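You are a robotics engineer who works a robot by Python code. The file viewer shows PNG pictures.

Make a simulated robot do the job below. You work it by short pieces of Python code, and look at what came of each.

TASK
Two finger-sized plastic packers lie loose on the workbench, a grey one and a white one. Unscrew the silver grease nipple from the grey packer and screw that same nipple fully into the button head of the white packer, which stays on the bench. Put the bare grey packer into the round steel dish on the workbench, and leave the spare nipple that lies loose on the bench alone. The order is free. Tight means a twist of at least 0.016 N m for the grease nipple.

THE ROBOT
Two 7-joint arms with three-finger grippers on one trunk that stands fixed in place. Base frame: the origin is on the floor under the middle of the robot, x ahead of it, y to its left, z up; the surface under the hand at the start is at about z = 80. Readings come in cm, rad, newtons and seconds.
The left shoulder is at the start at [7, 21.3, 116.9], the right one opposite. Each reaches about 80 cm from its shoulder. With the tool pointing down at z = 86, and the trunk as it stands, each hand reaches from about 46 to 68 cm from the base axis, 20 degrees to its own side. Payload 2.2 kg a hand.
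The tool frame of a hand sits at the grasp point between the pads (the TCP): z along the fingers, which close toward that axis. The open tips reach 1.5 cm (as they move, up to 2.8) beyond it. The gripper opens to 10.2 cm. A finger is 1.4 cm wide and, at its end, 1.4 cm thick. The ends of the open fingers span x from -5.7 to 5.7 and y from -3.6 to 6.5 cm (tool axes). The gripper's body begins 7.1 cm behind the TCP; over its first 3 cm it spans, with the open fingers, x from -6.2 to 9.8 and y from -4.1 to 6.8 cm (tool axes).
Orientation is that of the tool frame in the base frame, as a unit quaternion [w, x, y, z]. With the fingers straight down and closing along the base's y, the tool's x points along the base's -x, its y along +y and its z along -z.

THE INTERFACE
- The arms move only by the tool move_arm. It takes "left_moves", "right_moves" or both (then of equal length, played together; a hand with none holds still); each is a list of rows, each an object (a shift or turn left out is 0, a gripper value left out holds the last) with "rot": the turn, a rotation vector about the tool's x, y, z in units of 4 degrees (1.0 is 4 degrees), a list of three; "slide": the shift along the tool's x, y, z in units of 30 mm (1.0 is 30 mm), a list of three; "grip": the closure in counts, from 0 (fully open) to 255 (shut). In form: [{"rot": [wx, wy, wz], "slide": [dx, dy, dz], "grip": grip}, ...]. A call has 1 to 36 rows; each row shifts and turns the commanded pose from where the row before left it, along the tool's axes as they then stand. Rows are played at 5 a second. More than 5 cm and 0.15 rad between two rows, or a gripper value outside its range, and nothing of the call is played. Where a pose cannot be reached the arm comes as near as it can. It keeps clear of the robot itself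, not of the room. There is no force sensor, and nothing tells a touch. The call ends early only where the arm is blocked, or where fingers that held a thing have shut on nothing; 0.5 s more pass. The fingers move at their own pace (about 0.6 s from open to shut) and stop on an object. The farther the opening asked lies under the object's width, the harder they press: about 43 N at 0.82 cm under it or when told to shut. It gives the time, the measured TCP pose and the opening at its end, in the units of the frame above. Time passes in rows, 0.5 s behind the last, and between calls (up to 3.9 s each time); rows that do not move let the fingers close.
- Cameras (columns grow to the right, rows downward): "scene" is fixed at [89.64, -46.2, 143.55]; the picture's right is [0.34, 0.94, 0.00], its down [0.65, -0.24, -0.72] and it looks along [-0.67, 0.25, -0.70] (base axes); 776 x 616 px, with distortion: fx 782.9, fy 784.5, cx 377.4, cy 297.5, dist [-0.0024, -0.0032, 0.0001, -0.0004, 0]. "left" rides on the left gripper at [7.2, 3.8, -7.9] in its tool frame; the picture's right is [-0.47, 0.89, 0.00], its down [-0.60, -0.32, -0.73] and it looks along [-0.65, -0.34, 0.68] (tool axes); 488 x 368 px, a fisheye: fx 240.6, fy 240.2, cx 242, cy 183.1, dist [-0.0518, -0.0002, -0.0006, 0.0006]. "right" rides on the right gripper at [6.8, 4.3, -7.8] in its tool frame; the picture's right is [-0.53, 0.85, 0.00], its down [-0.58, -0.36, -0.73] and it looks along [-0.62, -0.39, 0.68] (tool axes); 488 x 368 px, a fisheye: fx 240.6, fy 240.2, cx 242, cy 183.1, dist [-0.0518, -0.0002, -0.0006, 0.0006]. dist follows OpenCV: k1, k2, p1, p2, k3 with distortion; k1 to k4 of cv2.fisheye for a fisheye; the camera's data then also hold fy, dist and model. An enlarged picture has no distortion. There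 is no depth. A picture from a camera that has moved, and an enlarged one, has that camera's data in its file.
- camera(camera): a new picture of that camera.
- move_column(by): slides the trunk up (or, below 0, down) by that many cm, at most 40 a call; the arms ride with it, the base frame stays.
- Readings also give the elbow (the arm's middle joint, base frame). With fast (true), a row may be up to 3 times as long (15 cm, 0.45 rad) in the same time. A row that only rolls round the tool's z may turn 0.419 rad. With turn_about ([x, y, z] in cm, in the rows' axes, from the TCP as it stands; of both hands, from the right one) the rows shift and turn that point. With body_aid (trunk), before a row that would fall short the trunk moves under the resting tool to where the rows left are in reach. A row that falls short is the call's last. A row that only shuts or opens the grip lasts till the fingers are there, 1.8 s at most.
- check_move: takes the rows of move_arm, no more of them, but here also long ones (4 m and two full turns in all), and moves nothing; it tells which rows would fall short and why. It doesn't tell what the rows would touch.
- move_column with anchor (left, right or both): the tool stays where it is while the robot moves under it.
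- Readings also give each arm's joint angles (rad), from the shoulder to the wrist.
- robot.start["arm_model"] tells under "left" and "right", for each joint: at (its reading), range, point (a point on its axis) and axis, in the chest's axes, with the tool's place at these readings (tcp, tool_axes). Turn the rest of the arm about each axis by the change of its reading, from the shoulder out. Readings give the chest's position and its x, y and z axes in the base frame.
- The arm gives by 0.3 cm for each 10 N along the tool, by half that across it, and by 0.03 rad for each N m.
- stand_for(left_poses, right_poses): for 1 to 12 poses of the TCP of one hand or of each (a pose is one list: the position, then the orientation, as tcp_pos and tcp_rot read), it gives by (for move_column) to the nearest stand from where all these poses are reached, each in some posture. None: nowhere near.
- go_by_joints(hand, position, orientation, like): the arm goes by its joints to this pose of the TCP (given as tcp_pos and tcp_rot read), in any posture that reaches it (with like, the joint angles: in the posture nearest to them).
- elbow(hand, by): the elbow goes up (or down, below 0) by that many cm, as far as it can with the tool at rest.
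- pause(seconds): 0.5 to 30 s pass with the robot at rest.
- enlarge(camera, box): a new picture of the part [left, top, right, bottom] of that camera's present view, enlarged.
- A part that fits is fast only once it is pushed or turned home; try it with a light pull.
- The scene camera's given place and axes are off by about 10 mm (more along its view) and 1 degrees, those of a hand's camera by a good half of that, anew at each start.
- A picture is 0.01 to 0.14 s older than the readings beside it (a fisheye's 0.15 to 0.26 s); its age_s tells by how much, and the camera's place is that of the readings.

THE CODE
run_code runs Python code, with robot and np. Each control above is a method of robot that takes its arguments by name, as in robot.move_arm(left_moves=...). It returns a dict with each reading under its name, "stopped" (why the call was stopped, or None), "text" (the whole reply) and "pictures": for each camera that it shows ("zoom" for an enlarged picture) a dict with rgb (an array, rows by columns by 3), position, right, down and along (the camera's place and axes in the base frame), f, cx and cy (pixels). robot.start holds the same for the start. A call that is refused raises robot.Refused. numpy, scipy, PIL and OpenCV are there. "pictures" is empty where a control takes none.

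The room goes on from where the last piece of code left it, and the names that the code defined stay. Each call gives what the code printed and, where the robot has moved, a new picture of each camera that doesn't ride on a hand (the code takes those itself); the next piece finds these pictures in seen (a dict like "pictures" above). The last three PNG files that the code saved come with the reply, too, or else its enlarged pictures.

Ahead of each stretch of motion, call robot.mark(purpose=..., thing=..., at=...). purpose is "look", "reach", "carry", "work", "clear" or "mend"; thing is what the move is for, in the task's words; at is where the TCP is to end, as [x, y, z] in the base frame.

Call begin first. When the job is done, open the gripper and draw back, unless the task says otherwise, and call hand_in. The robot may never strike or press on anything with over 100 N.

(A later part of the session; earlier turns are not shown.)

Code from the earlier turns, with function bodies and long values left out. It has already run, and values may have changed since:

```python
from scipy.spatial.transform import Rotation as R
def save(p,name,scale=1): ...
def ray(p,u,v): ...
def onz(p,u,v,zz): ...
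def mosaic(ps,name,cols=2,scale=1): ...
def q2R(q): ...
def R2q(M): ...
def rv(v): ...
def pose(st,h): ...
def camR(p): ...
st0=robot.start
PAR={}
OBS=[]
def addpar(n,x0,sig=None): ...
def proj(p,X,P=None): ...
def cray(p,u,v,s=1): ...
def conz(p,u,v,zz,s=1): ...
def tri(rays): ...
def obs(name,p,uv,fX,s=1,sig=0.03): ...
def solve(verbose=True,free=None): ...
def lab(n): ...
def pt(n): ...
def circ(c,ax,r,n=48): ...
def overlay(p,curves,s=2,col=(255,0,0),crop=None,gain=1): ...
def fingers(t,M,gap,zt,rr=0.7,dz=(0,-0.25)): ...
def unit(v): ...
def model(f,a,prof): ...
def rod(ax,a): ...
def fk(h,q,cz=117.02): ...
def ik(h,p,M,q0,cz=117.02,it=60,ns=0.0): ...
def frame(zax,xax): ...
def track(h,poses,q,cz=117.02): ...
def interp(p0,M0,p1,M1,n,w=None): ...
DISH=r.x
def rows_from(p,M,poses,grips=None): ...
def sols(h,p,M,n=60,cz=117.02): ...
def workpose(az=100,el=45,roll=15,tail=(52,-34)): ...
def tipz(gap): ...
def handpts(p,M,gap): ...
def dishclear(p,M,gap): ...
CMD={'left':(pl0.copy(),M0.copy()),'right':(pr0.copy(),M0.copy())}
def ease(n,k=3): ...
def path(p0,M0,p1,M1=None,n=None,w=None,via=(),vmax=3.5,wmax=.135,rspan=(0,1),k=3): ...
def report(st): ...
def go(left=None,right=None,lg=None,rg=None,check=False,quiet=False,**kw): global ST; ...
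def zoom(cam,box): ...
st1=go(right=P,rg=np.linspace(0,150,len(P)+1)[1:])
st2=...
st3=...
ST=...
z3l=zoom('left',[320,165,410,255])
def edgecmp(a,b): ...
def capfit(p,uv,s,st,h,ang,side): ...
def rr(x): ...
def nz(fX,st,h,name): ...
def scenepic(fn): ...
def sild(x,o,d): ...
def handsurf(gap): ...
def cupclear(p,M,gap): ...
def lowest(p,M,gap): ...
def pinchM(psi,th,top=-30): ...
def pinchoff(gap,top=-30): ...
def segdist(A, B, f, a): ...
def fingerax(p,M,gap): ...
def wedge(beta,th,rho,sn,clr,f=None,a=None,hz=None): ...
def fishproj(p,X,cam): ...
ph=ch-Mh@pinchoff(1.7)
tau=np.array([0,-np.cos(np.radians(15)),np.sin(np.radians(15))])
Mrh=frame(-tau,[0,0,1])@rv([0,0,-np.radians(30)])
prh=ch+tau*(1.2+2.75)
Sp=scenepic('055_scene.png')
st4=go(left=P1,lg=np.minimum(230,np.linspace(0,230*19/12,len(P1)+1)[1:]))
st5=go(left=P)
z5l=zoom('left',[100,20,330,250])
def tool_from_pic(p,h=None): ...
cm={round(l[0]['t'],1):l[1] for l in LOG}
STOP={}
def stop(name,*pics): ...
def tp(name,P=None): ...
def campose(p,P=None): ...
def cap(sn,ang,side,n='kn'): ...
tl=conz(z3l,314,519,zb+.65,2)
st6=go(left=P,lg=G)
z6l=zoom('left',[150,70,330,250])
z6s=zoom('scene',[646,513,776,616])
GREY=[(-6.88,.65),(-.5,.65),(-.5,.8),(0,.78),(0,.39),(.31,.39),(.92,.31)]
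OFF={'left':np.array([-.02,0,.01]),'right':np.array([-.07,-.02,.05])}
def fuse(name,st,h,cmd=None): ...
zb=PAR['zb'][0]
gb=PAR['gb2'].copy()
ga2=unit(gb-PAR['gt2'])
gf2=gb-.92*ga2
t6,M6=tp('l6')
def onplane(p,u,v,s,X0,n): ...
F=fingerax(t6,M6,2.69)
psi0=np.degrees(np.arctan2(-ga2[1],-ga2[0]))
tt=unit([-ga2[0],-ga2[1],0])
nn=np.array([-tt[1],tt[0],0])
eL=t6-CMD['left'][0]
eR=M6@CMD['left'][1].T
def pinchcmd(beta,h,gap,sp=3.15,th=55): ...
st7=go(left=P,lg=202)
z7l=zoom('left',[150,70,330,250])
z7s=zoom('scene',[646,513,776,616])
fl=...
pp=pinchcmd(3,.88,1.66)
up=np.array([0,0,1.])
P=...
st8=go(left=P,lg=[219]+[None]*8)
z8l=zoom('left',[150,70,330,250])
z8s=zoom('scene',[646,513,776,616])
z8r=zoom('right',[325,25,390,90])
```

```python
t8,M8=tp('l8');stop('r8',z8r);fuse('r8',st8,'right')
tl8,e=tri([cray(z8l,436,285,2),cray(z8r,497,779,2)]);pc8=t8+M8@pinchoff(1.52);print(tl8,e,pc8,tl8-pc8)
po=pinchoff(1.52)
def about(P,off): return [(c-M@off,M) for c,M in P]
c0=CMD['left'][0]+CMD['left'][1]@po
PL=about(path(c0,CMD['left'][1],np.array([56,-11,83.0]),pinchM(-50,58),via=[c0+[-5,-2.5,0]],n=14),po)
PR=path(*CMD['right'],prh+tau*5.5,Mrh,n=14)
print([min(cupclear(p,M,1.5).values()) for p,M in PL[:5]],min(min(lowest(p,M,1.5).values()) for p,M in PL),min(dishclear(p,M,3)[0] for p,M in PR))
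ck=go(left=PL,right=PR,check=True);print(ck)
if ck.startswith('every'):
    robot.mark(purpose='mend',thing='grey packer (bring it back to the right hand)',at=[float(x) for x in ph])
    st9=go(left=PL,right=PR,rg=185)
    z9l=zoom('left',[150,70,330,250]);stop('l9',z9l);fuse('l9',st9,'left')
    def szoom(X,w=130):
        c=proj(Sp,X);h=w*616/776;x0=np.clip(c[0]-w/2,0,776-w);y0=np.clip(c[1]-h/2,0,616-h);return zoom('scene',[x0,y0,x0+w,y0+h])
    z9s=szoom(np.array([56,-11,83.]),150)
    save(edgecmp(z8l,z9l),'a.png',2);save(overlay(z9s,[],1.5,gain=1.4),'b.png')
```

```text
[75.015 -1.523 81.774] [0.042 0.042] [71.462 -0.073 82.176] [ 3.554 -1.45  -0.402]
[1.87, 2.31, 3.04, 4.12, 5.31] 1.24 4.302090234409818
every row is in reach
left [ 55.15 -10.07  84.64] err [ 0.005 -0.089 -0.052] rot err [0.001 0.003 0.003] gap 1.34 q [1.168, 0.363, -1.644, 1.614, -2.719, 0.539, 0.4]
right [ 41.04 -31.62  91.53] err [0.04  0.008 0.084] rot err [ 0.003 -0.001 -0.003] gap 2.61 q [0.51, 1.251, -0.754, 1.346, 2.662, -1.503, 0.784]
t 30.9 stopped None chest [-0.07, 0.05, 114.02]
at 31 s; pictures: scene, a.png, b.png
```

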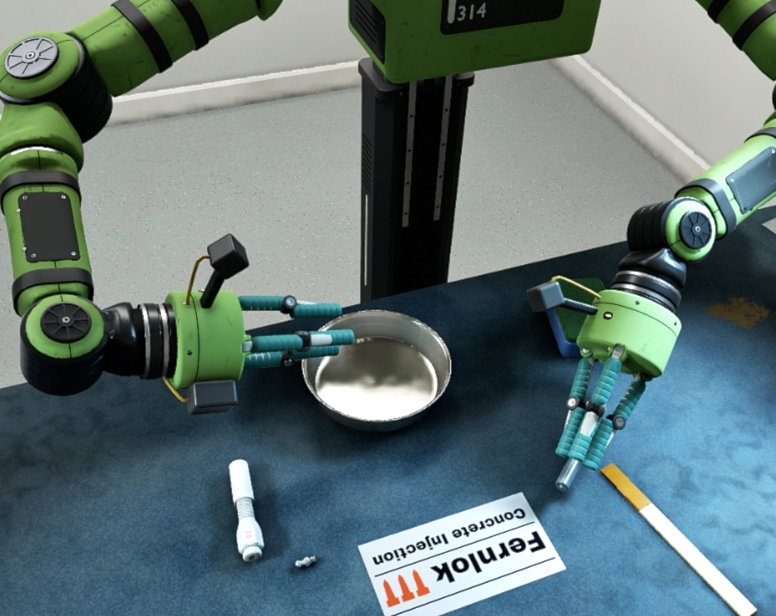

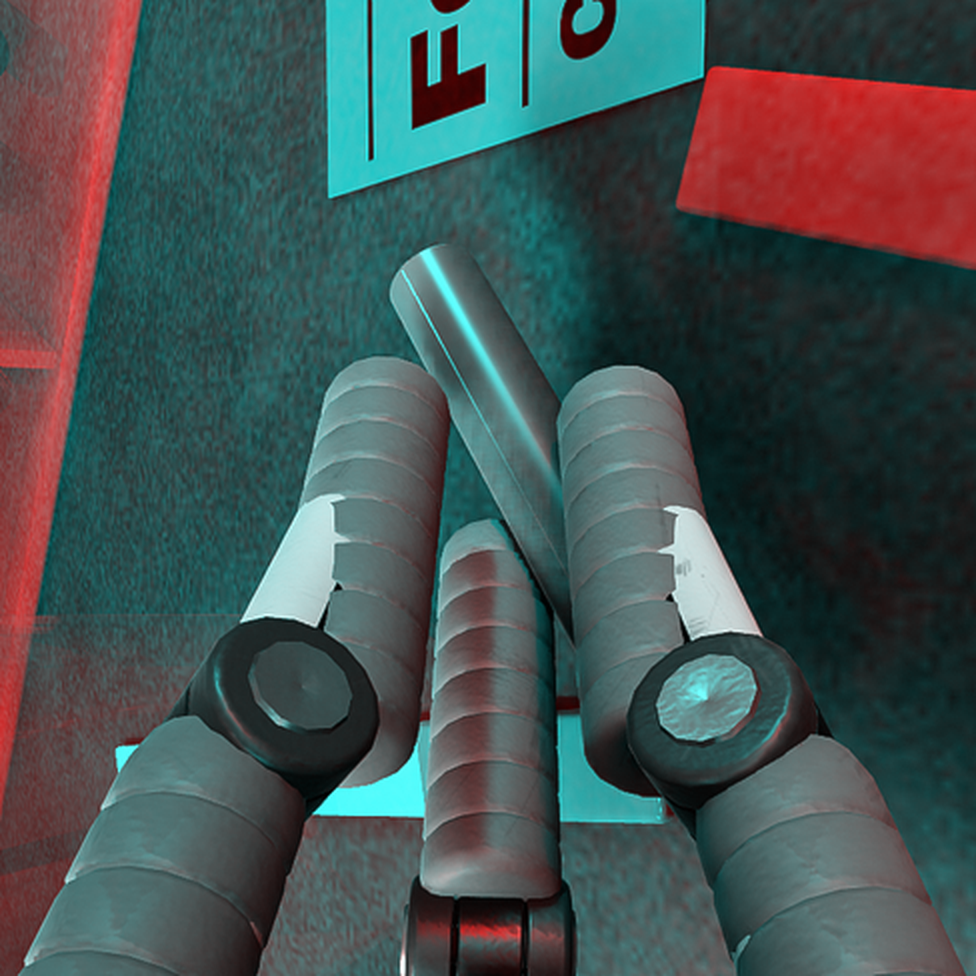

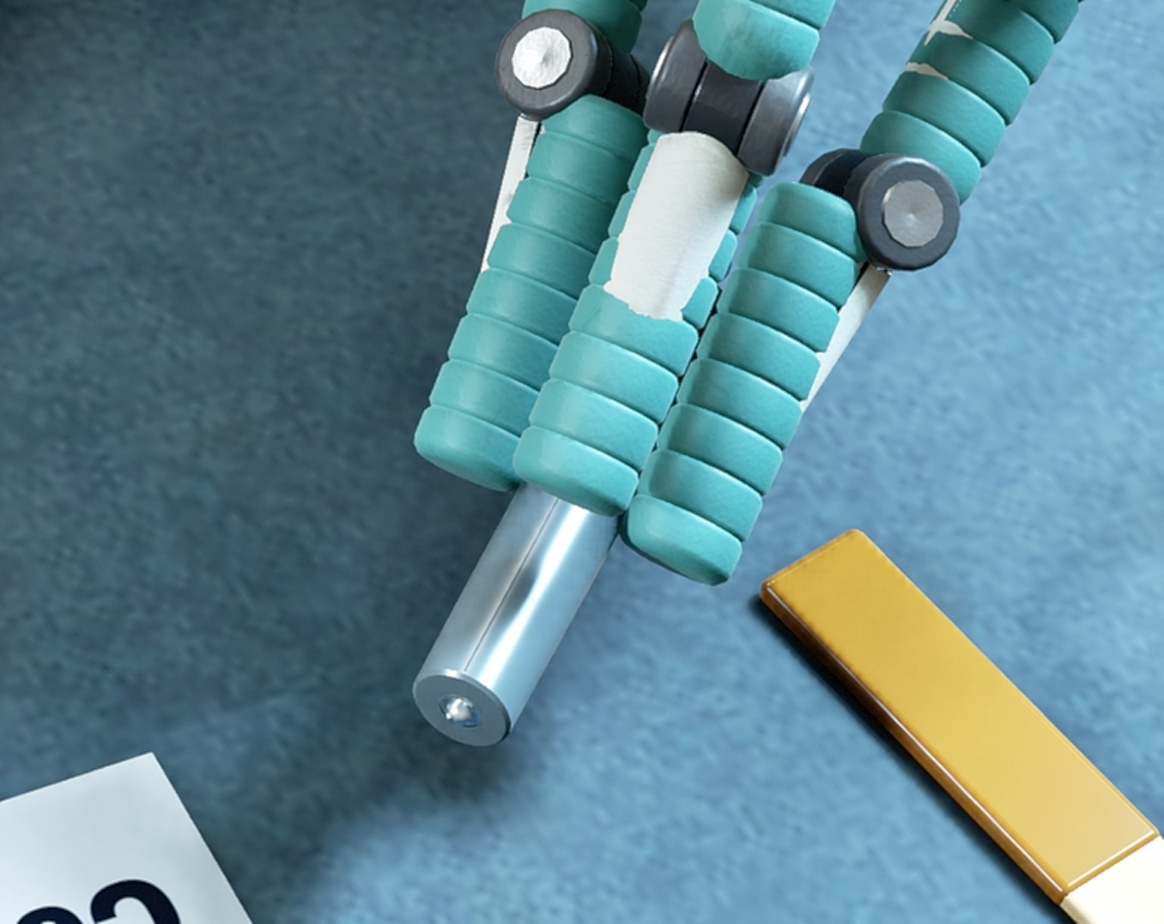

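```python
addpar('kn8',[2.2,-2.27],[.05,.05])
obs('k9',z9l,(299,686),cap('l9',-30,1,'kn8'),2,.02);obs('k9',z9l,(707,702),cap('l9',90,-1,'kn8'),2,.02)
obs('k9s',z9s,(541,59),cap('l9',90,-1,'kn8'),1.5,.02);obs('k9s',z9s,(912,214),cap('l9',210,1,'kn8'),1.5,.02)
obs('lab9',z9l,(329,198),lab('LC'),2,.02);obs('lab9',z9l,(704,78),lab('LB'),2,.02)
solve(False);zb=PAR['zb'][0];print({k:PAR[k] for k in ['zb','kn8','scene','left','right','l9']});print([(n,(f(PAR)*s).round(3)) for n,f,s in OBS if np.abs(f(PAR)).max()>2])
t9,M9=tp('l9');tl9,e=tri([cray(z9l,436,285,2),cray(z9s,462,708,1.5)]);tailL=(tl9-t9)@M9;axL=-(ga2@(eR@pp[1]));print(tailL,e,axL,(tl8-t8)@M8,(PAR['gt2']-(pp[0]+eL+[0,0,.08]))@(eR@pp[1]))
pR,MR=CMD['right'];pRt=pR+np.array([.02,0,.05])
Mh=pinchM(-87,72);v=Mh@axL;Mh=rv(unit(np.cross(v,tau))*np.arccos(v@tau))@Mh
tailH=pRt+MR[:,2]*(2.8+1.2);ph=tailH-Mh@tailL
c0=CMD['left'][0]+CMD['left'][1]@tailL
PL=about(path(c0,CMD['left'][1],tailH,Mh,via=[c0+[-3,-2,6],tailH-tau*6+[3,0,1.5]],n=15),tailL)
def rimclear(X): return np.hypot(np.linalg.norm(X[:2]-DISH[:2])-7.5,max(X[2]-84.2,0))
print([round(float(min(rimclear(p+M@(tailL-axL*s)) for s in (0,4,8))),1) for p,M in PL],lowest(ph,Mh,1.5),Mh[:,2])
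ck=go(left=PL,check=True);print(ck)
if ck.startswith('every'):
    st10=go(left=PL)
    z10l=zoom('left',[150,20,330,200]);stop('l10',z10l);fuse('l10',st10,'left');z10r=zoom('right',[150,40,340,230]);stop('r10',z10r);fuse('r10',st10,'right')
    z10s=szoom(tailH,215)
    t,M=tp('l10');cv=model(t+M@(tailL-axL*6.88),-M@axL,GREY)+fingers(*tp('r10'),2.8,2.8,dz=(-.2,))
    mosaic([overlay(z10l,cv,2,gain=1.3),overlay(z10r,cv,2,gain=1.3)],'a.png');save(overlay(z10s,cv,2,gain=1.3),'b.png')
```

```text
{'zb': array([80.134]), 'kn8': array([ 2.194, -2.297]), 'scene': array([ 1.521, -0.062,  0.987,  0.016,  0.016, -0.015]), 'left': array([ 0.077, -0.307,  0.273, -0.005, -0.009, -0.006]), 'right': array([ 0.057, -0.222,  0.036,  0.002, -0.002,  0.007]), 'l9': array([ 0.036,  0.063, -0.016,  0.   , -0.   ,  0.001])}
[('kr1right', array([0.001, 0.037])), ('kr1right', array([-0.022, -0.084]))]
[ 1.026 -0.414  5.333] [0.033 0.033] [ 0.504 -0.231  0.832] [ 1.041 -0.456  5.403] [ 1.002 -0.312  5.084]
[13.6, 13.1, 12.1, 10.7, 9.2, 7.7, 6.4, 5.5, 5.1, 5.0, 4.6, 4.3, 4.5, 4.7, 4.9] {'fin': 8.84, 'kn': 9.6, 'prox': 10.0, 'body': 9.44, 'box': 8.67, 'cam': 15.44} [ 0.051 -0.947 -0.318]
every row is in reach
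left [ 40.89 -22.35  91.05] err [ 0.009  0.009 -0.069] rot err [ 0.003 -0.002  0.   ] gap 1.34 q [1.346, 0.19, -1.843, 1.663, -2.407, 0.047, 0.058]
right [ 41.04 -31.63  91.49] err [ 0.04  -0.002  0.044] rot err [0.003 0.    0.   ] gap 2.61 q [0.508, 1.251, -0.754, 1.346, 2.662, -1.501, 0.784]
t 34.3 stopped None chest [-0.06, 0.03, 113.97]
at 34 s; pictures: scene, a.png, b.png
```

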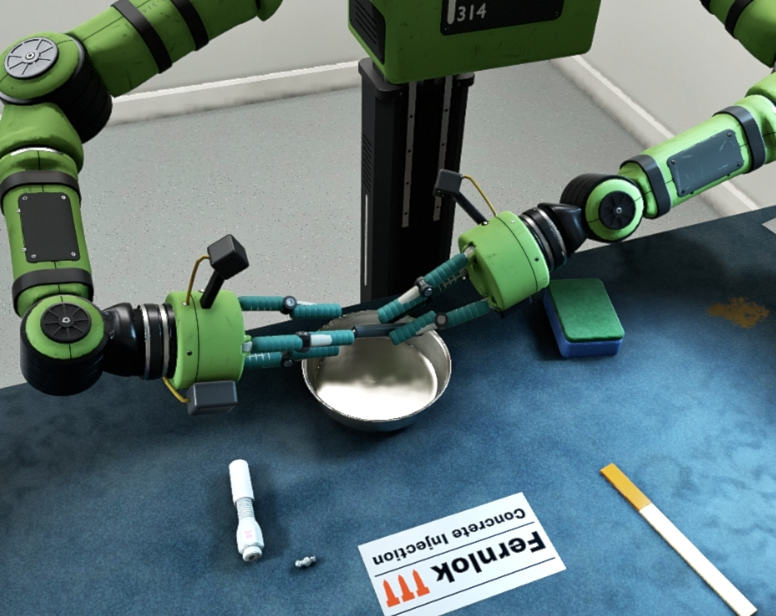

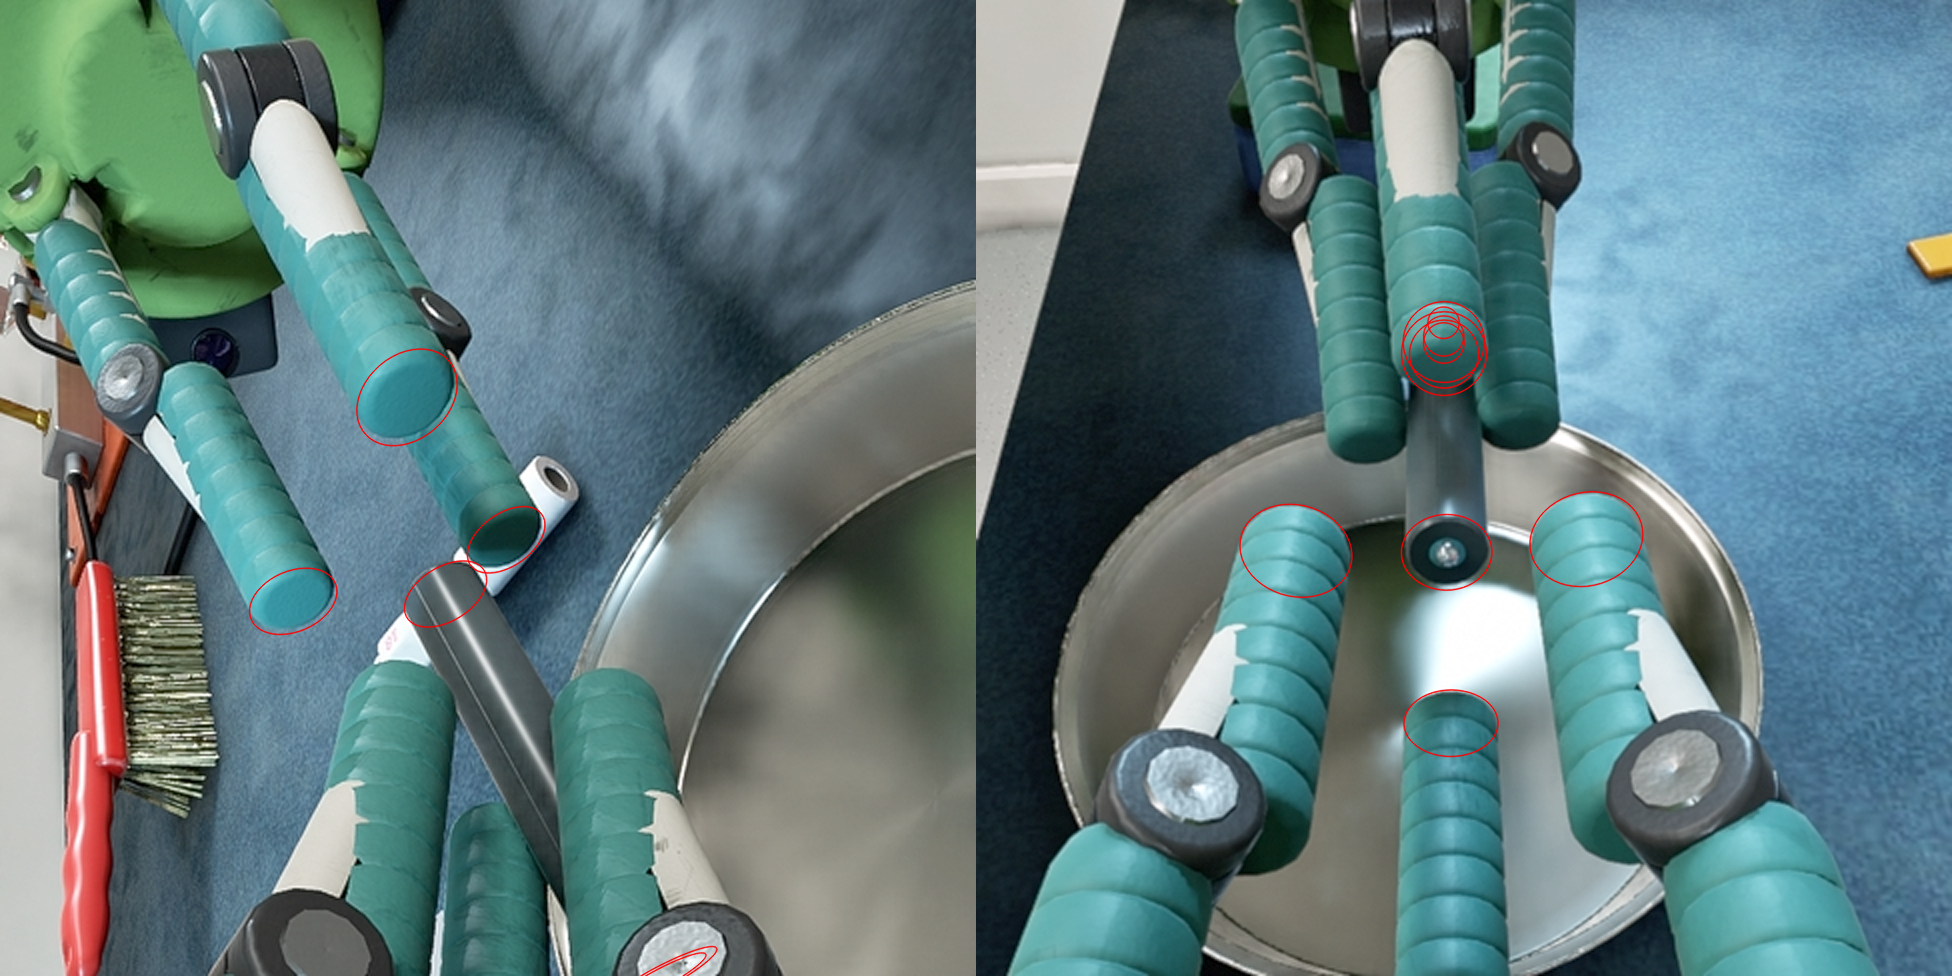

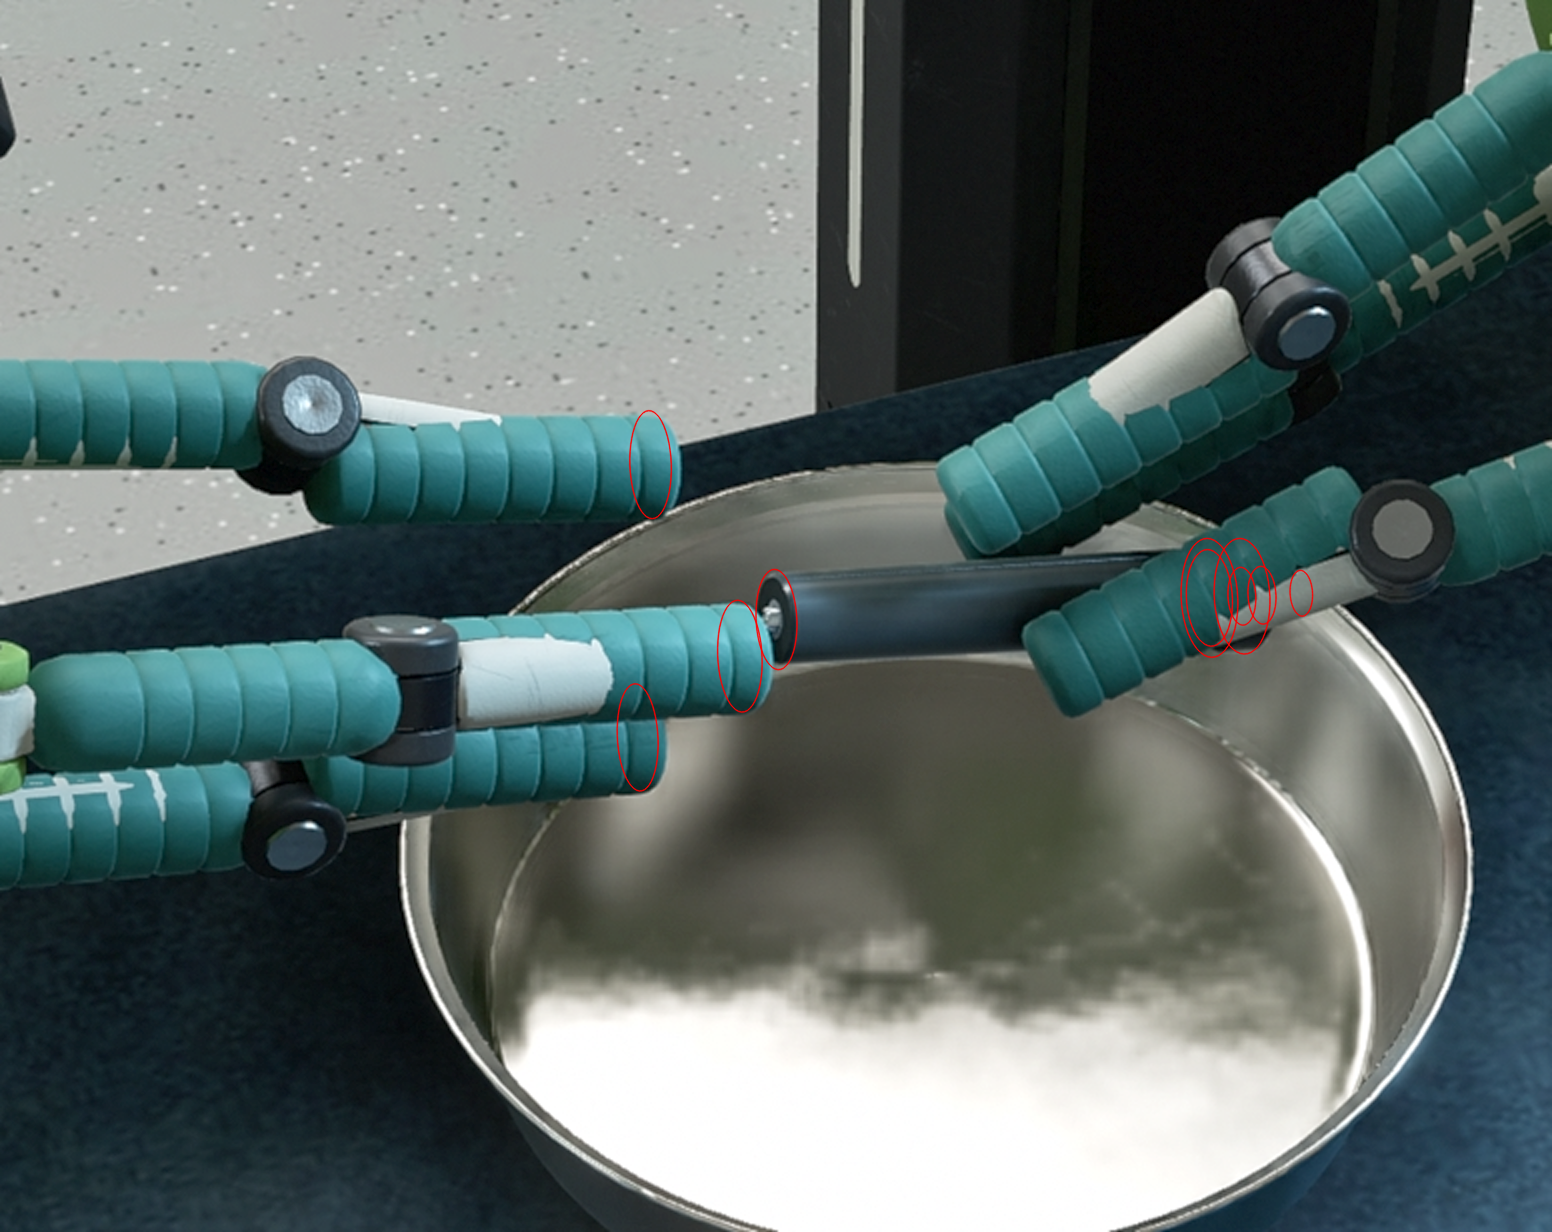

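```python
tR,MRt=tp('r10');tl10,e=tri([cray(z10r,1445-976,551,2),cray(z10s,776,618,2)]);print((tl10-tR)@MRt,e)
pR,MR=CMD['right'];tgt=pR+MR[:,2]*3.45
P=path(pR,MR,tgt,MR,n=7)+[(tgt,MR)]*3
ck=go(right=P,rg=[185]*5+[200,200,215,237,None],check=True);print(ck)
if ck.startswith('every'):
    robot.mark(purpose='reach',thing='grey packer (its tail)',at=[float(x) for x in tgt])
    st11=go(right=P,rg=[185]*5+[200,200,215,237,None])
    z11l=zoom('left',[150,20,330,200]);z11r=zoom('right',[150,40,340,230]);z11s=szoom(tailH,215)
    mosaic([overlay(z11l,[],1.5,gain=1.3),overlay(z11r,[],1.5,gain=1.3)],'a.png');save(overlay(z11s,[],1.5,gain=1.3),'b.png')
for az,el in ((80,15),(72,15),(80,22),(90,20)):
    u=np.array([np.cos(np.radians(el))*np.cos(np.radians(az)),np.cos(np.radians(el))*np.sin(np.radians(az)),np.sin(np.radians(el))]);fc=np.array([42.5,-23.5,98])
    Mr_=frame(u,[0,0,1])@rv([0,0,-np.radians(30)]);Ml_=frame(-u,[0,0,1])@rv([0,0,np.radians(30)])
    print(az,el,track('right',interp(*CMD['right'],fc-7.35*u,Mr_,10),np.array(ST['right_joint angles']),114)[-1],track('left',interp(*CMD['left'],fc+2.8*u,Ml_,10),np.array(ST['left_joint angles']),114)[-1])
```

```text
[-0.045 -0.003  4.038] [0.009 0.009]
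every row is in reach
left [ 40.9  -22.36  91.06] err [ 0.019 -0.001 -0.059] rot err [ 0.    -0.002  0.002] gap 1.34 q [1.346, 0.19, -1.845, 1.663, -2.407, 0.047, 0.058]
right [ 41.07 -28.29  90.42] err [ 0.07   0.006 -0.133] rot err [ 0.004  0.003 -0.001] gap 0.87 q [0.482, 1.232, -0.759, 1.442, 2.646, -1.398, 0.803]
t 37.2 stopped None chest [-0.07, 0.04, 113.97]
80 15 (array([ 0.122,  0.56 ,  0.367,  1.37 ,  2.337, -1.771,  1.239]), np.float64(3.135251027686081e-07)) (array([ 1.81 ,  0.059, -2.237,  1.509, -2.251, -0.559,  0.283]), np.float64(1.167958567075781e-06))
72 15 (array([-0.005,  0.487,  0.487,  1.538,  2.291, -1.652,  1.263]), np.float64(2.0667438415481836e-07)) (array([ 1.796, -0.014, -2.282,  1.323, -2.421, -0.777,  0.451]), np.float64(9.633948150640966e-07))
80 22 (array([ 0.142,  0.482,  0.385,  1.295,  2.364, -1.817,  1.209]), np.float64(3.5145370074947854e-07)) (array([ 1.927,  0.002, -2.296,  1.52 , -2.277, -0.529,  0.409]), np.float64(1.2258135593394096e-06))
90 20 (array([ 0.323,  0.561,  0.219,  1.082,  2.385, -1.971,  1.194]), np.float64(8.293985781430517e-07)) (array([ 1.2  ,  0.25 , -1.386,  1.704, -1.579,  0.507, -0.881]), np.float64(1.1168373691342973e-06))
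at 37 s; pictures: scene, a.png, b.png
```

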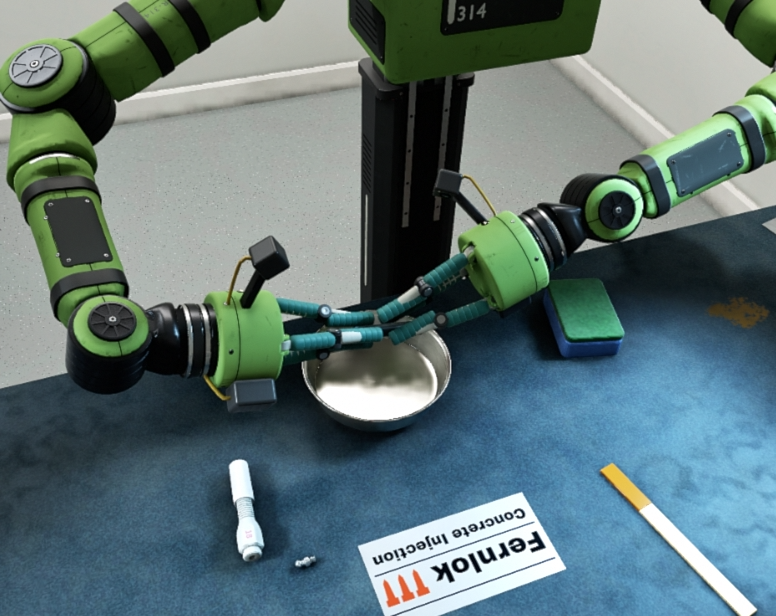

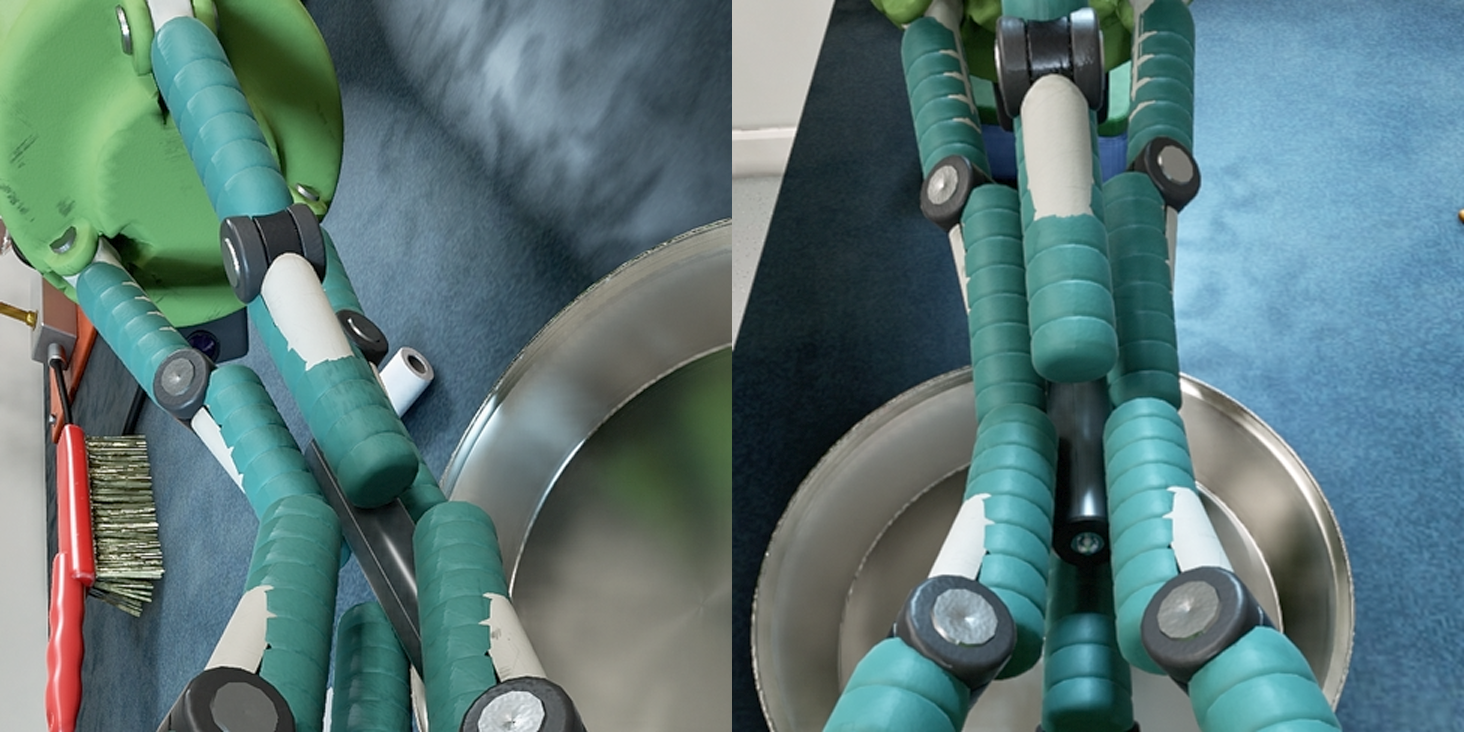

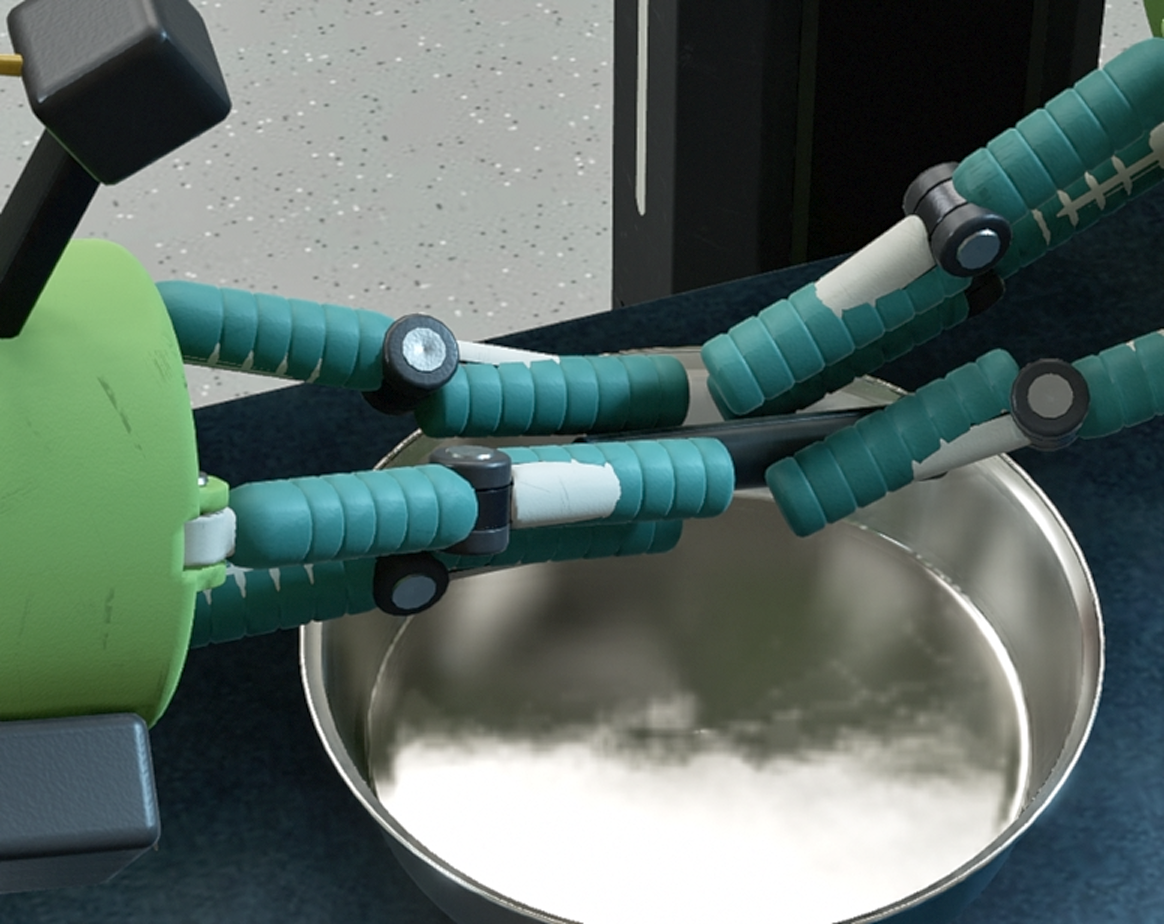

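```python
def track0(h,poses,q,cz=114,ns=0):
    out=[]
    for p,M in poses:
        q,e=ik(h,p,M,q,cz,30,ns);out.append((q,e))
    return out
for fc,az,el in (((42.5,-21,99),90,20),((42.5,-21,100),88,24),((44,-21,100),85,24),((42.5,-20,101),90,26)):
    fc=np.array(fc);u=np.array([np.cos(np.radians(el))*np.cos(np.radians(az)),np.cos(np.radians(el))*np.sin(np.radians(az)),np.sin(np.radians(el))])
    Mr_=frame(u,[0,0,1])@rv([0,0,-np.radians(30)]);Ml_=frame(-u,[0,0,1])@rv([0,0,np.radians(30)])
    qr_=track0('right',interp(*CMD['right'],fc-7.35*u,Mr_,10),np.array(ST['right_joint angles']))[-1][0];ql_=track0('left',interp(*CMD['left'],fc+2.8*u,Ml_,10),np.array(ST['left_joint angles']))[-1][0]
    print(fc,az,el,qr_,fk('right',qr_,114)[2][[3,5]].round(0).tolist(),ql_,fk('left',ql_,114)[2][3].round(0))
```

```text
[ 42.5 -21.   99. ] 90 20 [ 0.314  0.893 -0.374  1.22   2.862 -1.685  0.886] [[16.0, -44.0, 96.0], [42.0, -48.0, 89.0]] [ 1.796  0.245 -2.062  1.774 -2.259 -0.166  0.258] [ 36.  26. 119.]
[ 42.5 -21.  100. ] 88 24 [ 0.239  0.842 -0.265  1.262  2.862 -1.66   0.911] [[15.0, -43.0, 95.0], [42.0, -47.0, 88.0]] [ 1.968  0.159 -2.191  1.743 -2.237 -0.272  0.377] [ 35.  24. 124.]
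[ 44 -21 100] 85 24 [ 0.243  0.836 -0.262  1.259  2.862 -1.613  0.894] [[15.0, -43.0, 94.0], [42.0, -47.0, 88.0]] [ 1.998  0.097 -2.274  1.623 -2.301 -0.434  0.469] [ 35.  22. 125.]
[ 42.5 -20.  101. ] 90 26 [ 0.265  0.807 -0.269  1.269  2.862 -1.665  0.943] [[15.0, -43.0, 94.0], [42.0, -46.0, 88.0]] [ 2.04   0.175 -2.207  1.798 -2.19  -0.237  0.389] [ 35.  24. 126.]
at 37 s; pictures: none, as the robot has not moved
```

```python
az,el=np.radians([72,12]);uG=np.array([np.cos(el)*np.cos(az),np.cos(el)*np.sin(az),np.sin(el)]);fcG=np.array([42,-24,96.])
ZF=0.59+6.88
MrU=frame(uG,[0,0,1])@rv([0,0,-np.radians(30)]);prU=fcG-ZF*uG
pR,MR=CMD['right'];pL,ML=CMD['left']
tipL=np.array([0,0,2.8]);c0=(pL+ML@tipL-pR)@MR;A0=MR.T@ML
upR=np.array([np.cos(np.radians(30)),np.sin(np.radians(30)),0]);ez=np.array([0,0,1.])
sw=np.cross(A0[:,2],-ez);sw=unit(sw)*np.arcsin(np.linalg.norm(sw))
c1=ez*(ZF+2.6);C=np.array([c0,c0+upR*3.6+ez*1,c1+upR*3.2+ez*1.5,c1+ez*1.2,c1])
def bez(C,s):
    while len(C)>1: C=C[:-1]*(1-s)+C[1:]*s
    return C[0]
N=30;PL=[(pL,ML)]*2;PR=[(pR,MR)]*2
wR=R.from_matrix(MrU@MR.T).as_rotvec();rollw=np.r_[np.zeros(5),ease(N-5,2)]*2.85;sr=np.r_[np.zeros(4),ease(N-4,4)]
for s,ro,s2 in zip(ease(N,2),rollw,sr):
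    Mr_=rv(wR*s2)@MR;pr_=pR+(prU-pR)*s2
    A=rv(sw*s2)@A0@rv([0,0,ro]);Ml_=Mr_@A;pl_=pr_+Mr_@bez(C,s)-Ml_@tipL
    PL.append((pl_,Ml_));PR.append((pr_,Mr_))
HS=np.vstack(list(handsurf(2.4).values()))
def packclear(pl_,Ml_,pr_,Mr_):
    X=(pl_+HS@Ml_.T-pr_)@Mr_;rad=np.linalg.norm(X[:,:2],axis=1);out=9
    for z0,z1,r_ in ((0,ZF-.5,.65),(ZF-.5,ZF,.8),(ZF,ZF+1.25,.4)):
        out=min(out,np.hypot(np.maximum(rad-r_,0),X[:,2]-np.clip(X[:,2],z0,z1)).min())
    return round(float(out),2)
print([packclear(*a,*b) for a,b in zip(PL,PR)]);print([round(min(lowest(*a,2.4).values()),1) for a in PL]);print([round(min(lowest(*a,1).values()),1) for a in PR])
print(go(left=PL,right=PR,lg=195,check=True))
print(track0('left',PL,np.array(ST['left_joint angles']))[-1],track0('right',PR,np.array(ST['right_joint angles']))[-1])
```

```text
[0.28, 0.28, 0.31, 0.33, 0.49, 0.67, 0.85, 0.94, 0.93, 0.63, 0.47, 0.54, 0.42, 0.31, 0.64, 1.01, 1.22, 1.41, 1.62, 1.83, 2.0, 2.14, 2.24, 2.29, 2.29, 2.26, 2.21, 2.14, 2.04, 1.9, 1.81, 1.76]
[8.6, 8.6, 8.8, 9.0, 9.3, 9.6, 9.8, 9.9, 9.7, 9.5, 9.3, 9.2, 9.2, 9.4, 9.6, 9.8, 9.4, 8.7, 8.0, 7.5, 7.1, 6.9, 6.9, 7.0, 7.2, 7.3, 7.5, 8.0, 8.5, 9.1, 9.7, 9.9]
[7.9, 7.9, 7.9, 7.9, 7.9, 7.9, 8.0, 8.1, 8.2, 8.3, 8.4, 8.4, 8.4, 8.4, 8.4, 8.4, 8.4, 8.4, 8.4, 8.4, 8.2, 7.8, 7.5, 7.2, 6.8, 6.5, 6.2, 5.9, 5.6, 5.5, 5.3, 5.3]
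every row is in reach
(array([ 1.569,  0.144, -2.007,  1.325, -2.862, -0.721, -2.207]), np.float64(7.1766123152821e-05)) (array([-0.197,  1.012,  0.001,  1.51 ,  2.862, -1.372,  0.764]), np.float64(9.67415996194921e-05))
at 37 s; pictures: scene
```

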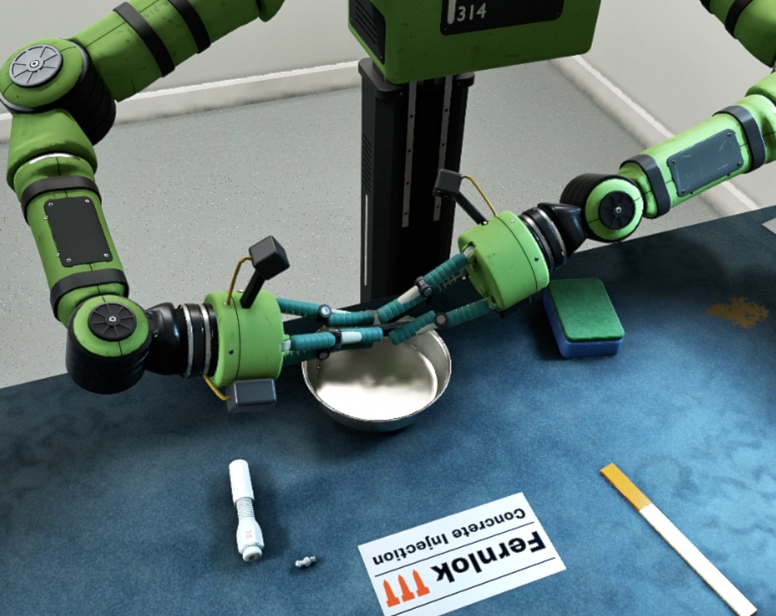

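```python
C=np.array([c0,c0+upR*4.8+ez*1.2,c1+upR*4.0+ez*1.5,c1+ez*1.0,c1])
N=30;PL=[(pL,ML)]*2;PR=[(pR,MR)]*2;rollw=np.r_[np.zeros(6),ease(N-6,2)]*2.9
for s,ro,s2 in zip(ease(N,2),rollw,sr):
    Mr_=rv(wR*s2)@MR;pr_=pR+(prU-pR)*s2
    A=rv(sw*s2)@A0@rv([0,0,ro]);Ml_=Mr_@A;pl_=pr_+Mr_@bez(C,s)-Ml_@tipL
    PL.append((pl_,Ml_));PR.append((pr_,Mr_))
cl_=[packclear(*a,*b) for a,b in zip(PL,PR)];print(cl_)
ck=go(left=PL,right=PR,lg=195,check=True);print(ck)
if ck.startswith('every') and min(cl_[5:])>.6:
    robot.mark(purpose='reach',thing='grease nipple on the grey packer',at=[float(x) for x in fcG+2.85*uG])
    st12=go(left=PL,right=PR,lg=195);print(st12['text'])
    z12l=zoom('left',[165,60,325,220]);stop('l12',z12l);fuse('l12',st12,'left');z12r=zoom('right',[165,50,325,210]);stop('r12',z12r);fuse('r12',st12,'right')
    z12s=szoom(fcG,290);z12n=szoom(fcG,130)
    t,M=tp('r12');cv=model(t+M[:,2]*ZF,M[:,2],GREY)+fingers(*tp('l12'),2.4,2.78,dz=(-.2,))
    mosaic([overlay(z12l,cv,2,gain=1.3),overlay(z12r,cv,2,gain=1.3)],'a.png');save(overlay(z12s,cv,2,gain=1.3),'b.png');save(overlay(z12n,[],2,gain=1.3),'c.png')
```

```text
[0.28, 0.28, 0.31, 0.38, 0.64, 0.94, 1.23, 1.47, 1.52, 1.38, 1.23, 1.15, 1.19, 0.94, 0.95, 1.15, 1.41, 1.59, 1.73, 1.87, 2.0, 2.11, 2.18, 2.23, 2.22, 2.19, 2.14, 2.07, 1.99, 1.88, 1.8, 1.76]
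every row is in reach
left [ 43.76 -19.07  97.08] err [ 0.128 -0.093 -0.043] rot err [-0.002 -0.001  0.003] gap 2.17 q [1.648, 0.103, -2.136, 1.325, -2.649, -0.754, -2.388]
right [ 39.71 -30.94  94.32] err [-0.032  0.009 -0.127] rot err [-0.005 -0.004  0.001] gap 0.87 q [-0.194, 0.948, 0.073, 1.51, 2.777, -1.395, 0.831]
t 44.7 stopped None chest [-0.07, 0.06, 113.97]
t: 44.7
left_tcp_pos: [43.76, -19.07, 97.08]
left_tcp_rot: [0.439, 0.686, 0.365, -0.452]
left_finger_gap: 2.17
left_joint angles: [1.648, 0.103, -2.136, 1.325, -2.649, -0.754, -2.388]
left_elbow: [37.23, 22.12, 114.71]
right_tcp_pos: [39.71, -30.94, 94.32]
right_tcp_rot: [-0.277, 0.395, 0.492, 0.725]
right_finger_gap: 0.87
right_joint angles: [-0.194, 0.948, 0.073, 1.51, 2.777, -1.395, 0.831]
right_elbow: [6.42, -45.75, 96.18]
left joints allow a turn about the tool's z of: [0.698, -5.585]
right joints allow a turn about the tool's z of: [2.094, -4.363]
trunk travel left (down, up): [-67.6, 26.4]
chest position: [-0.07, 0.06, 113.97]
chest axes: [[1.0, 0.0, 0.0], [0.0, 1.0, -0.0002], [0.0, 0.0002, 1.0]]
at 45 s; pictures: scene, a.png, b.png, c.png
```

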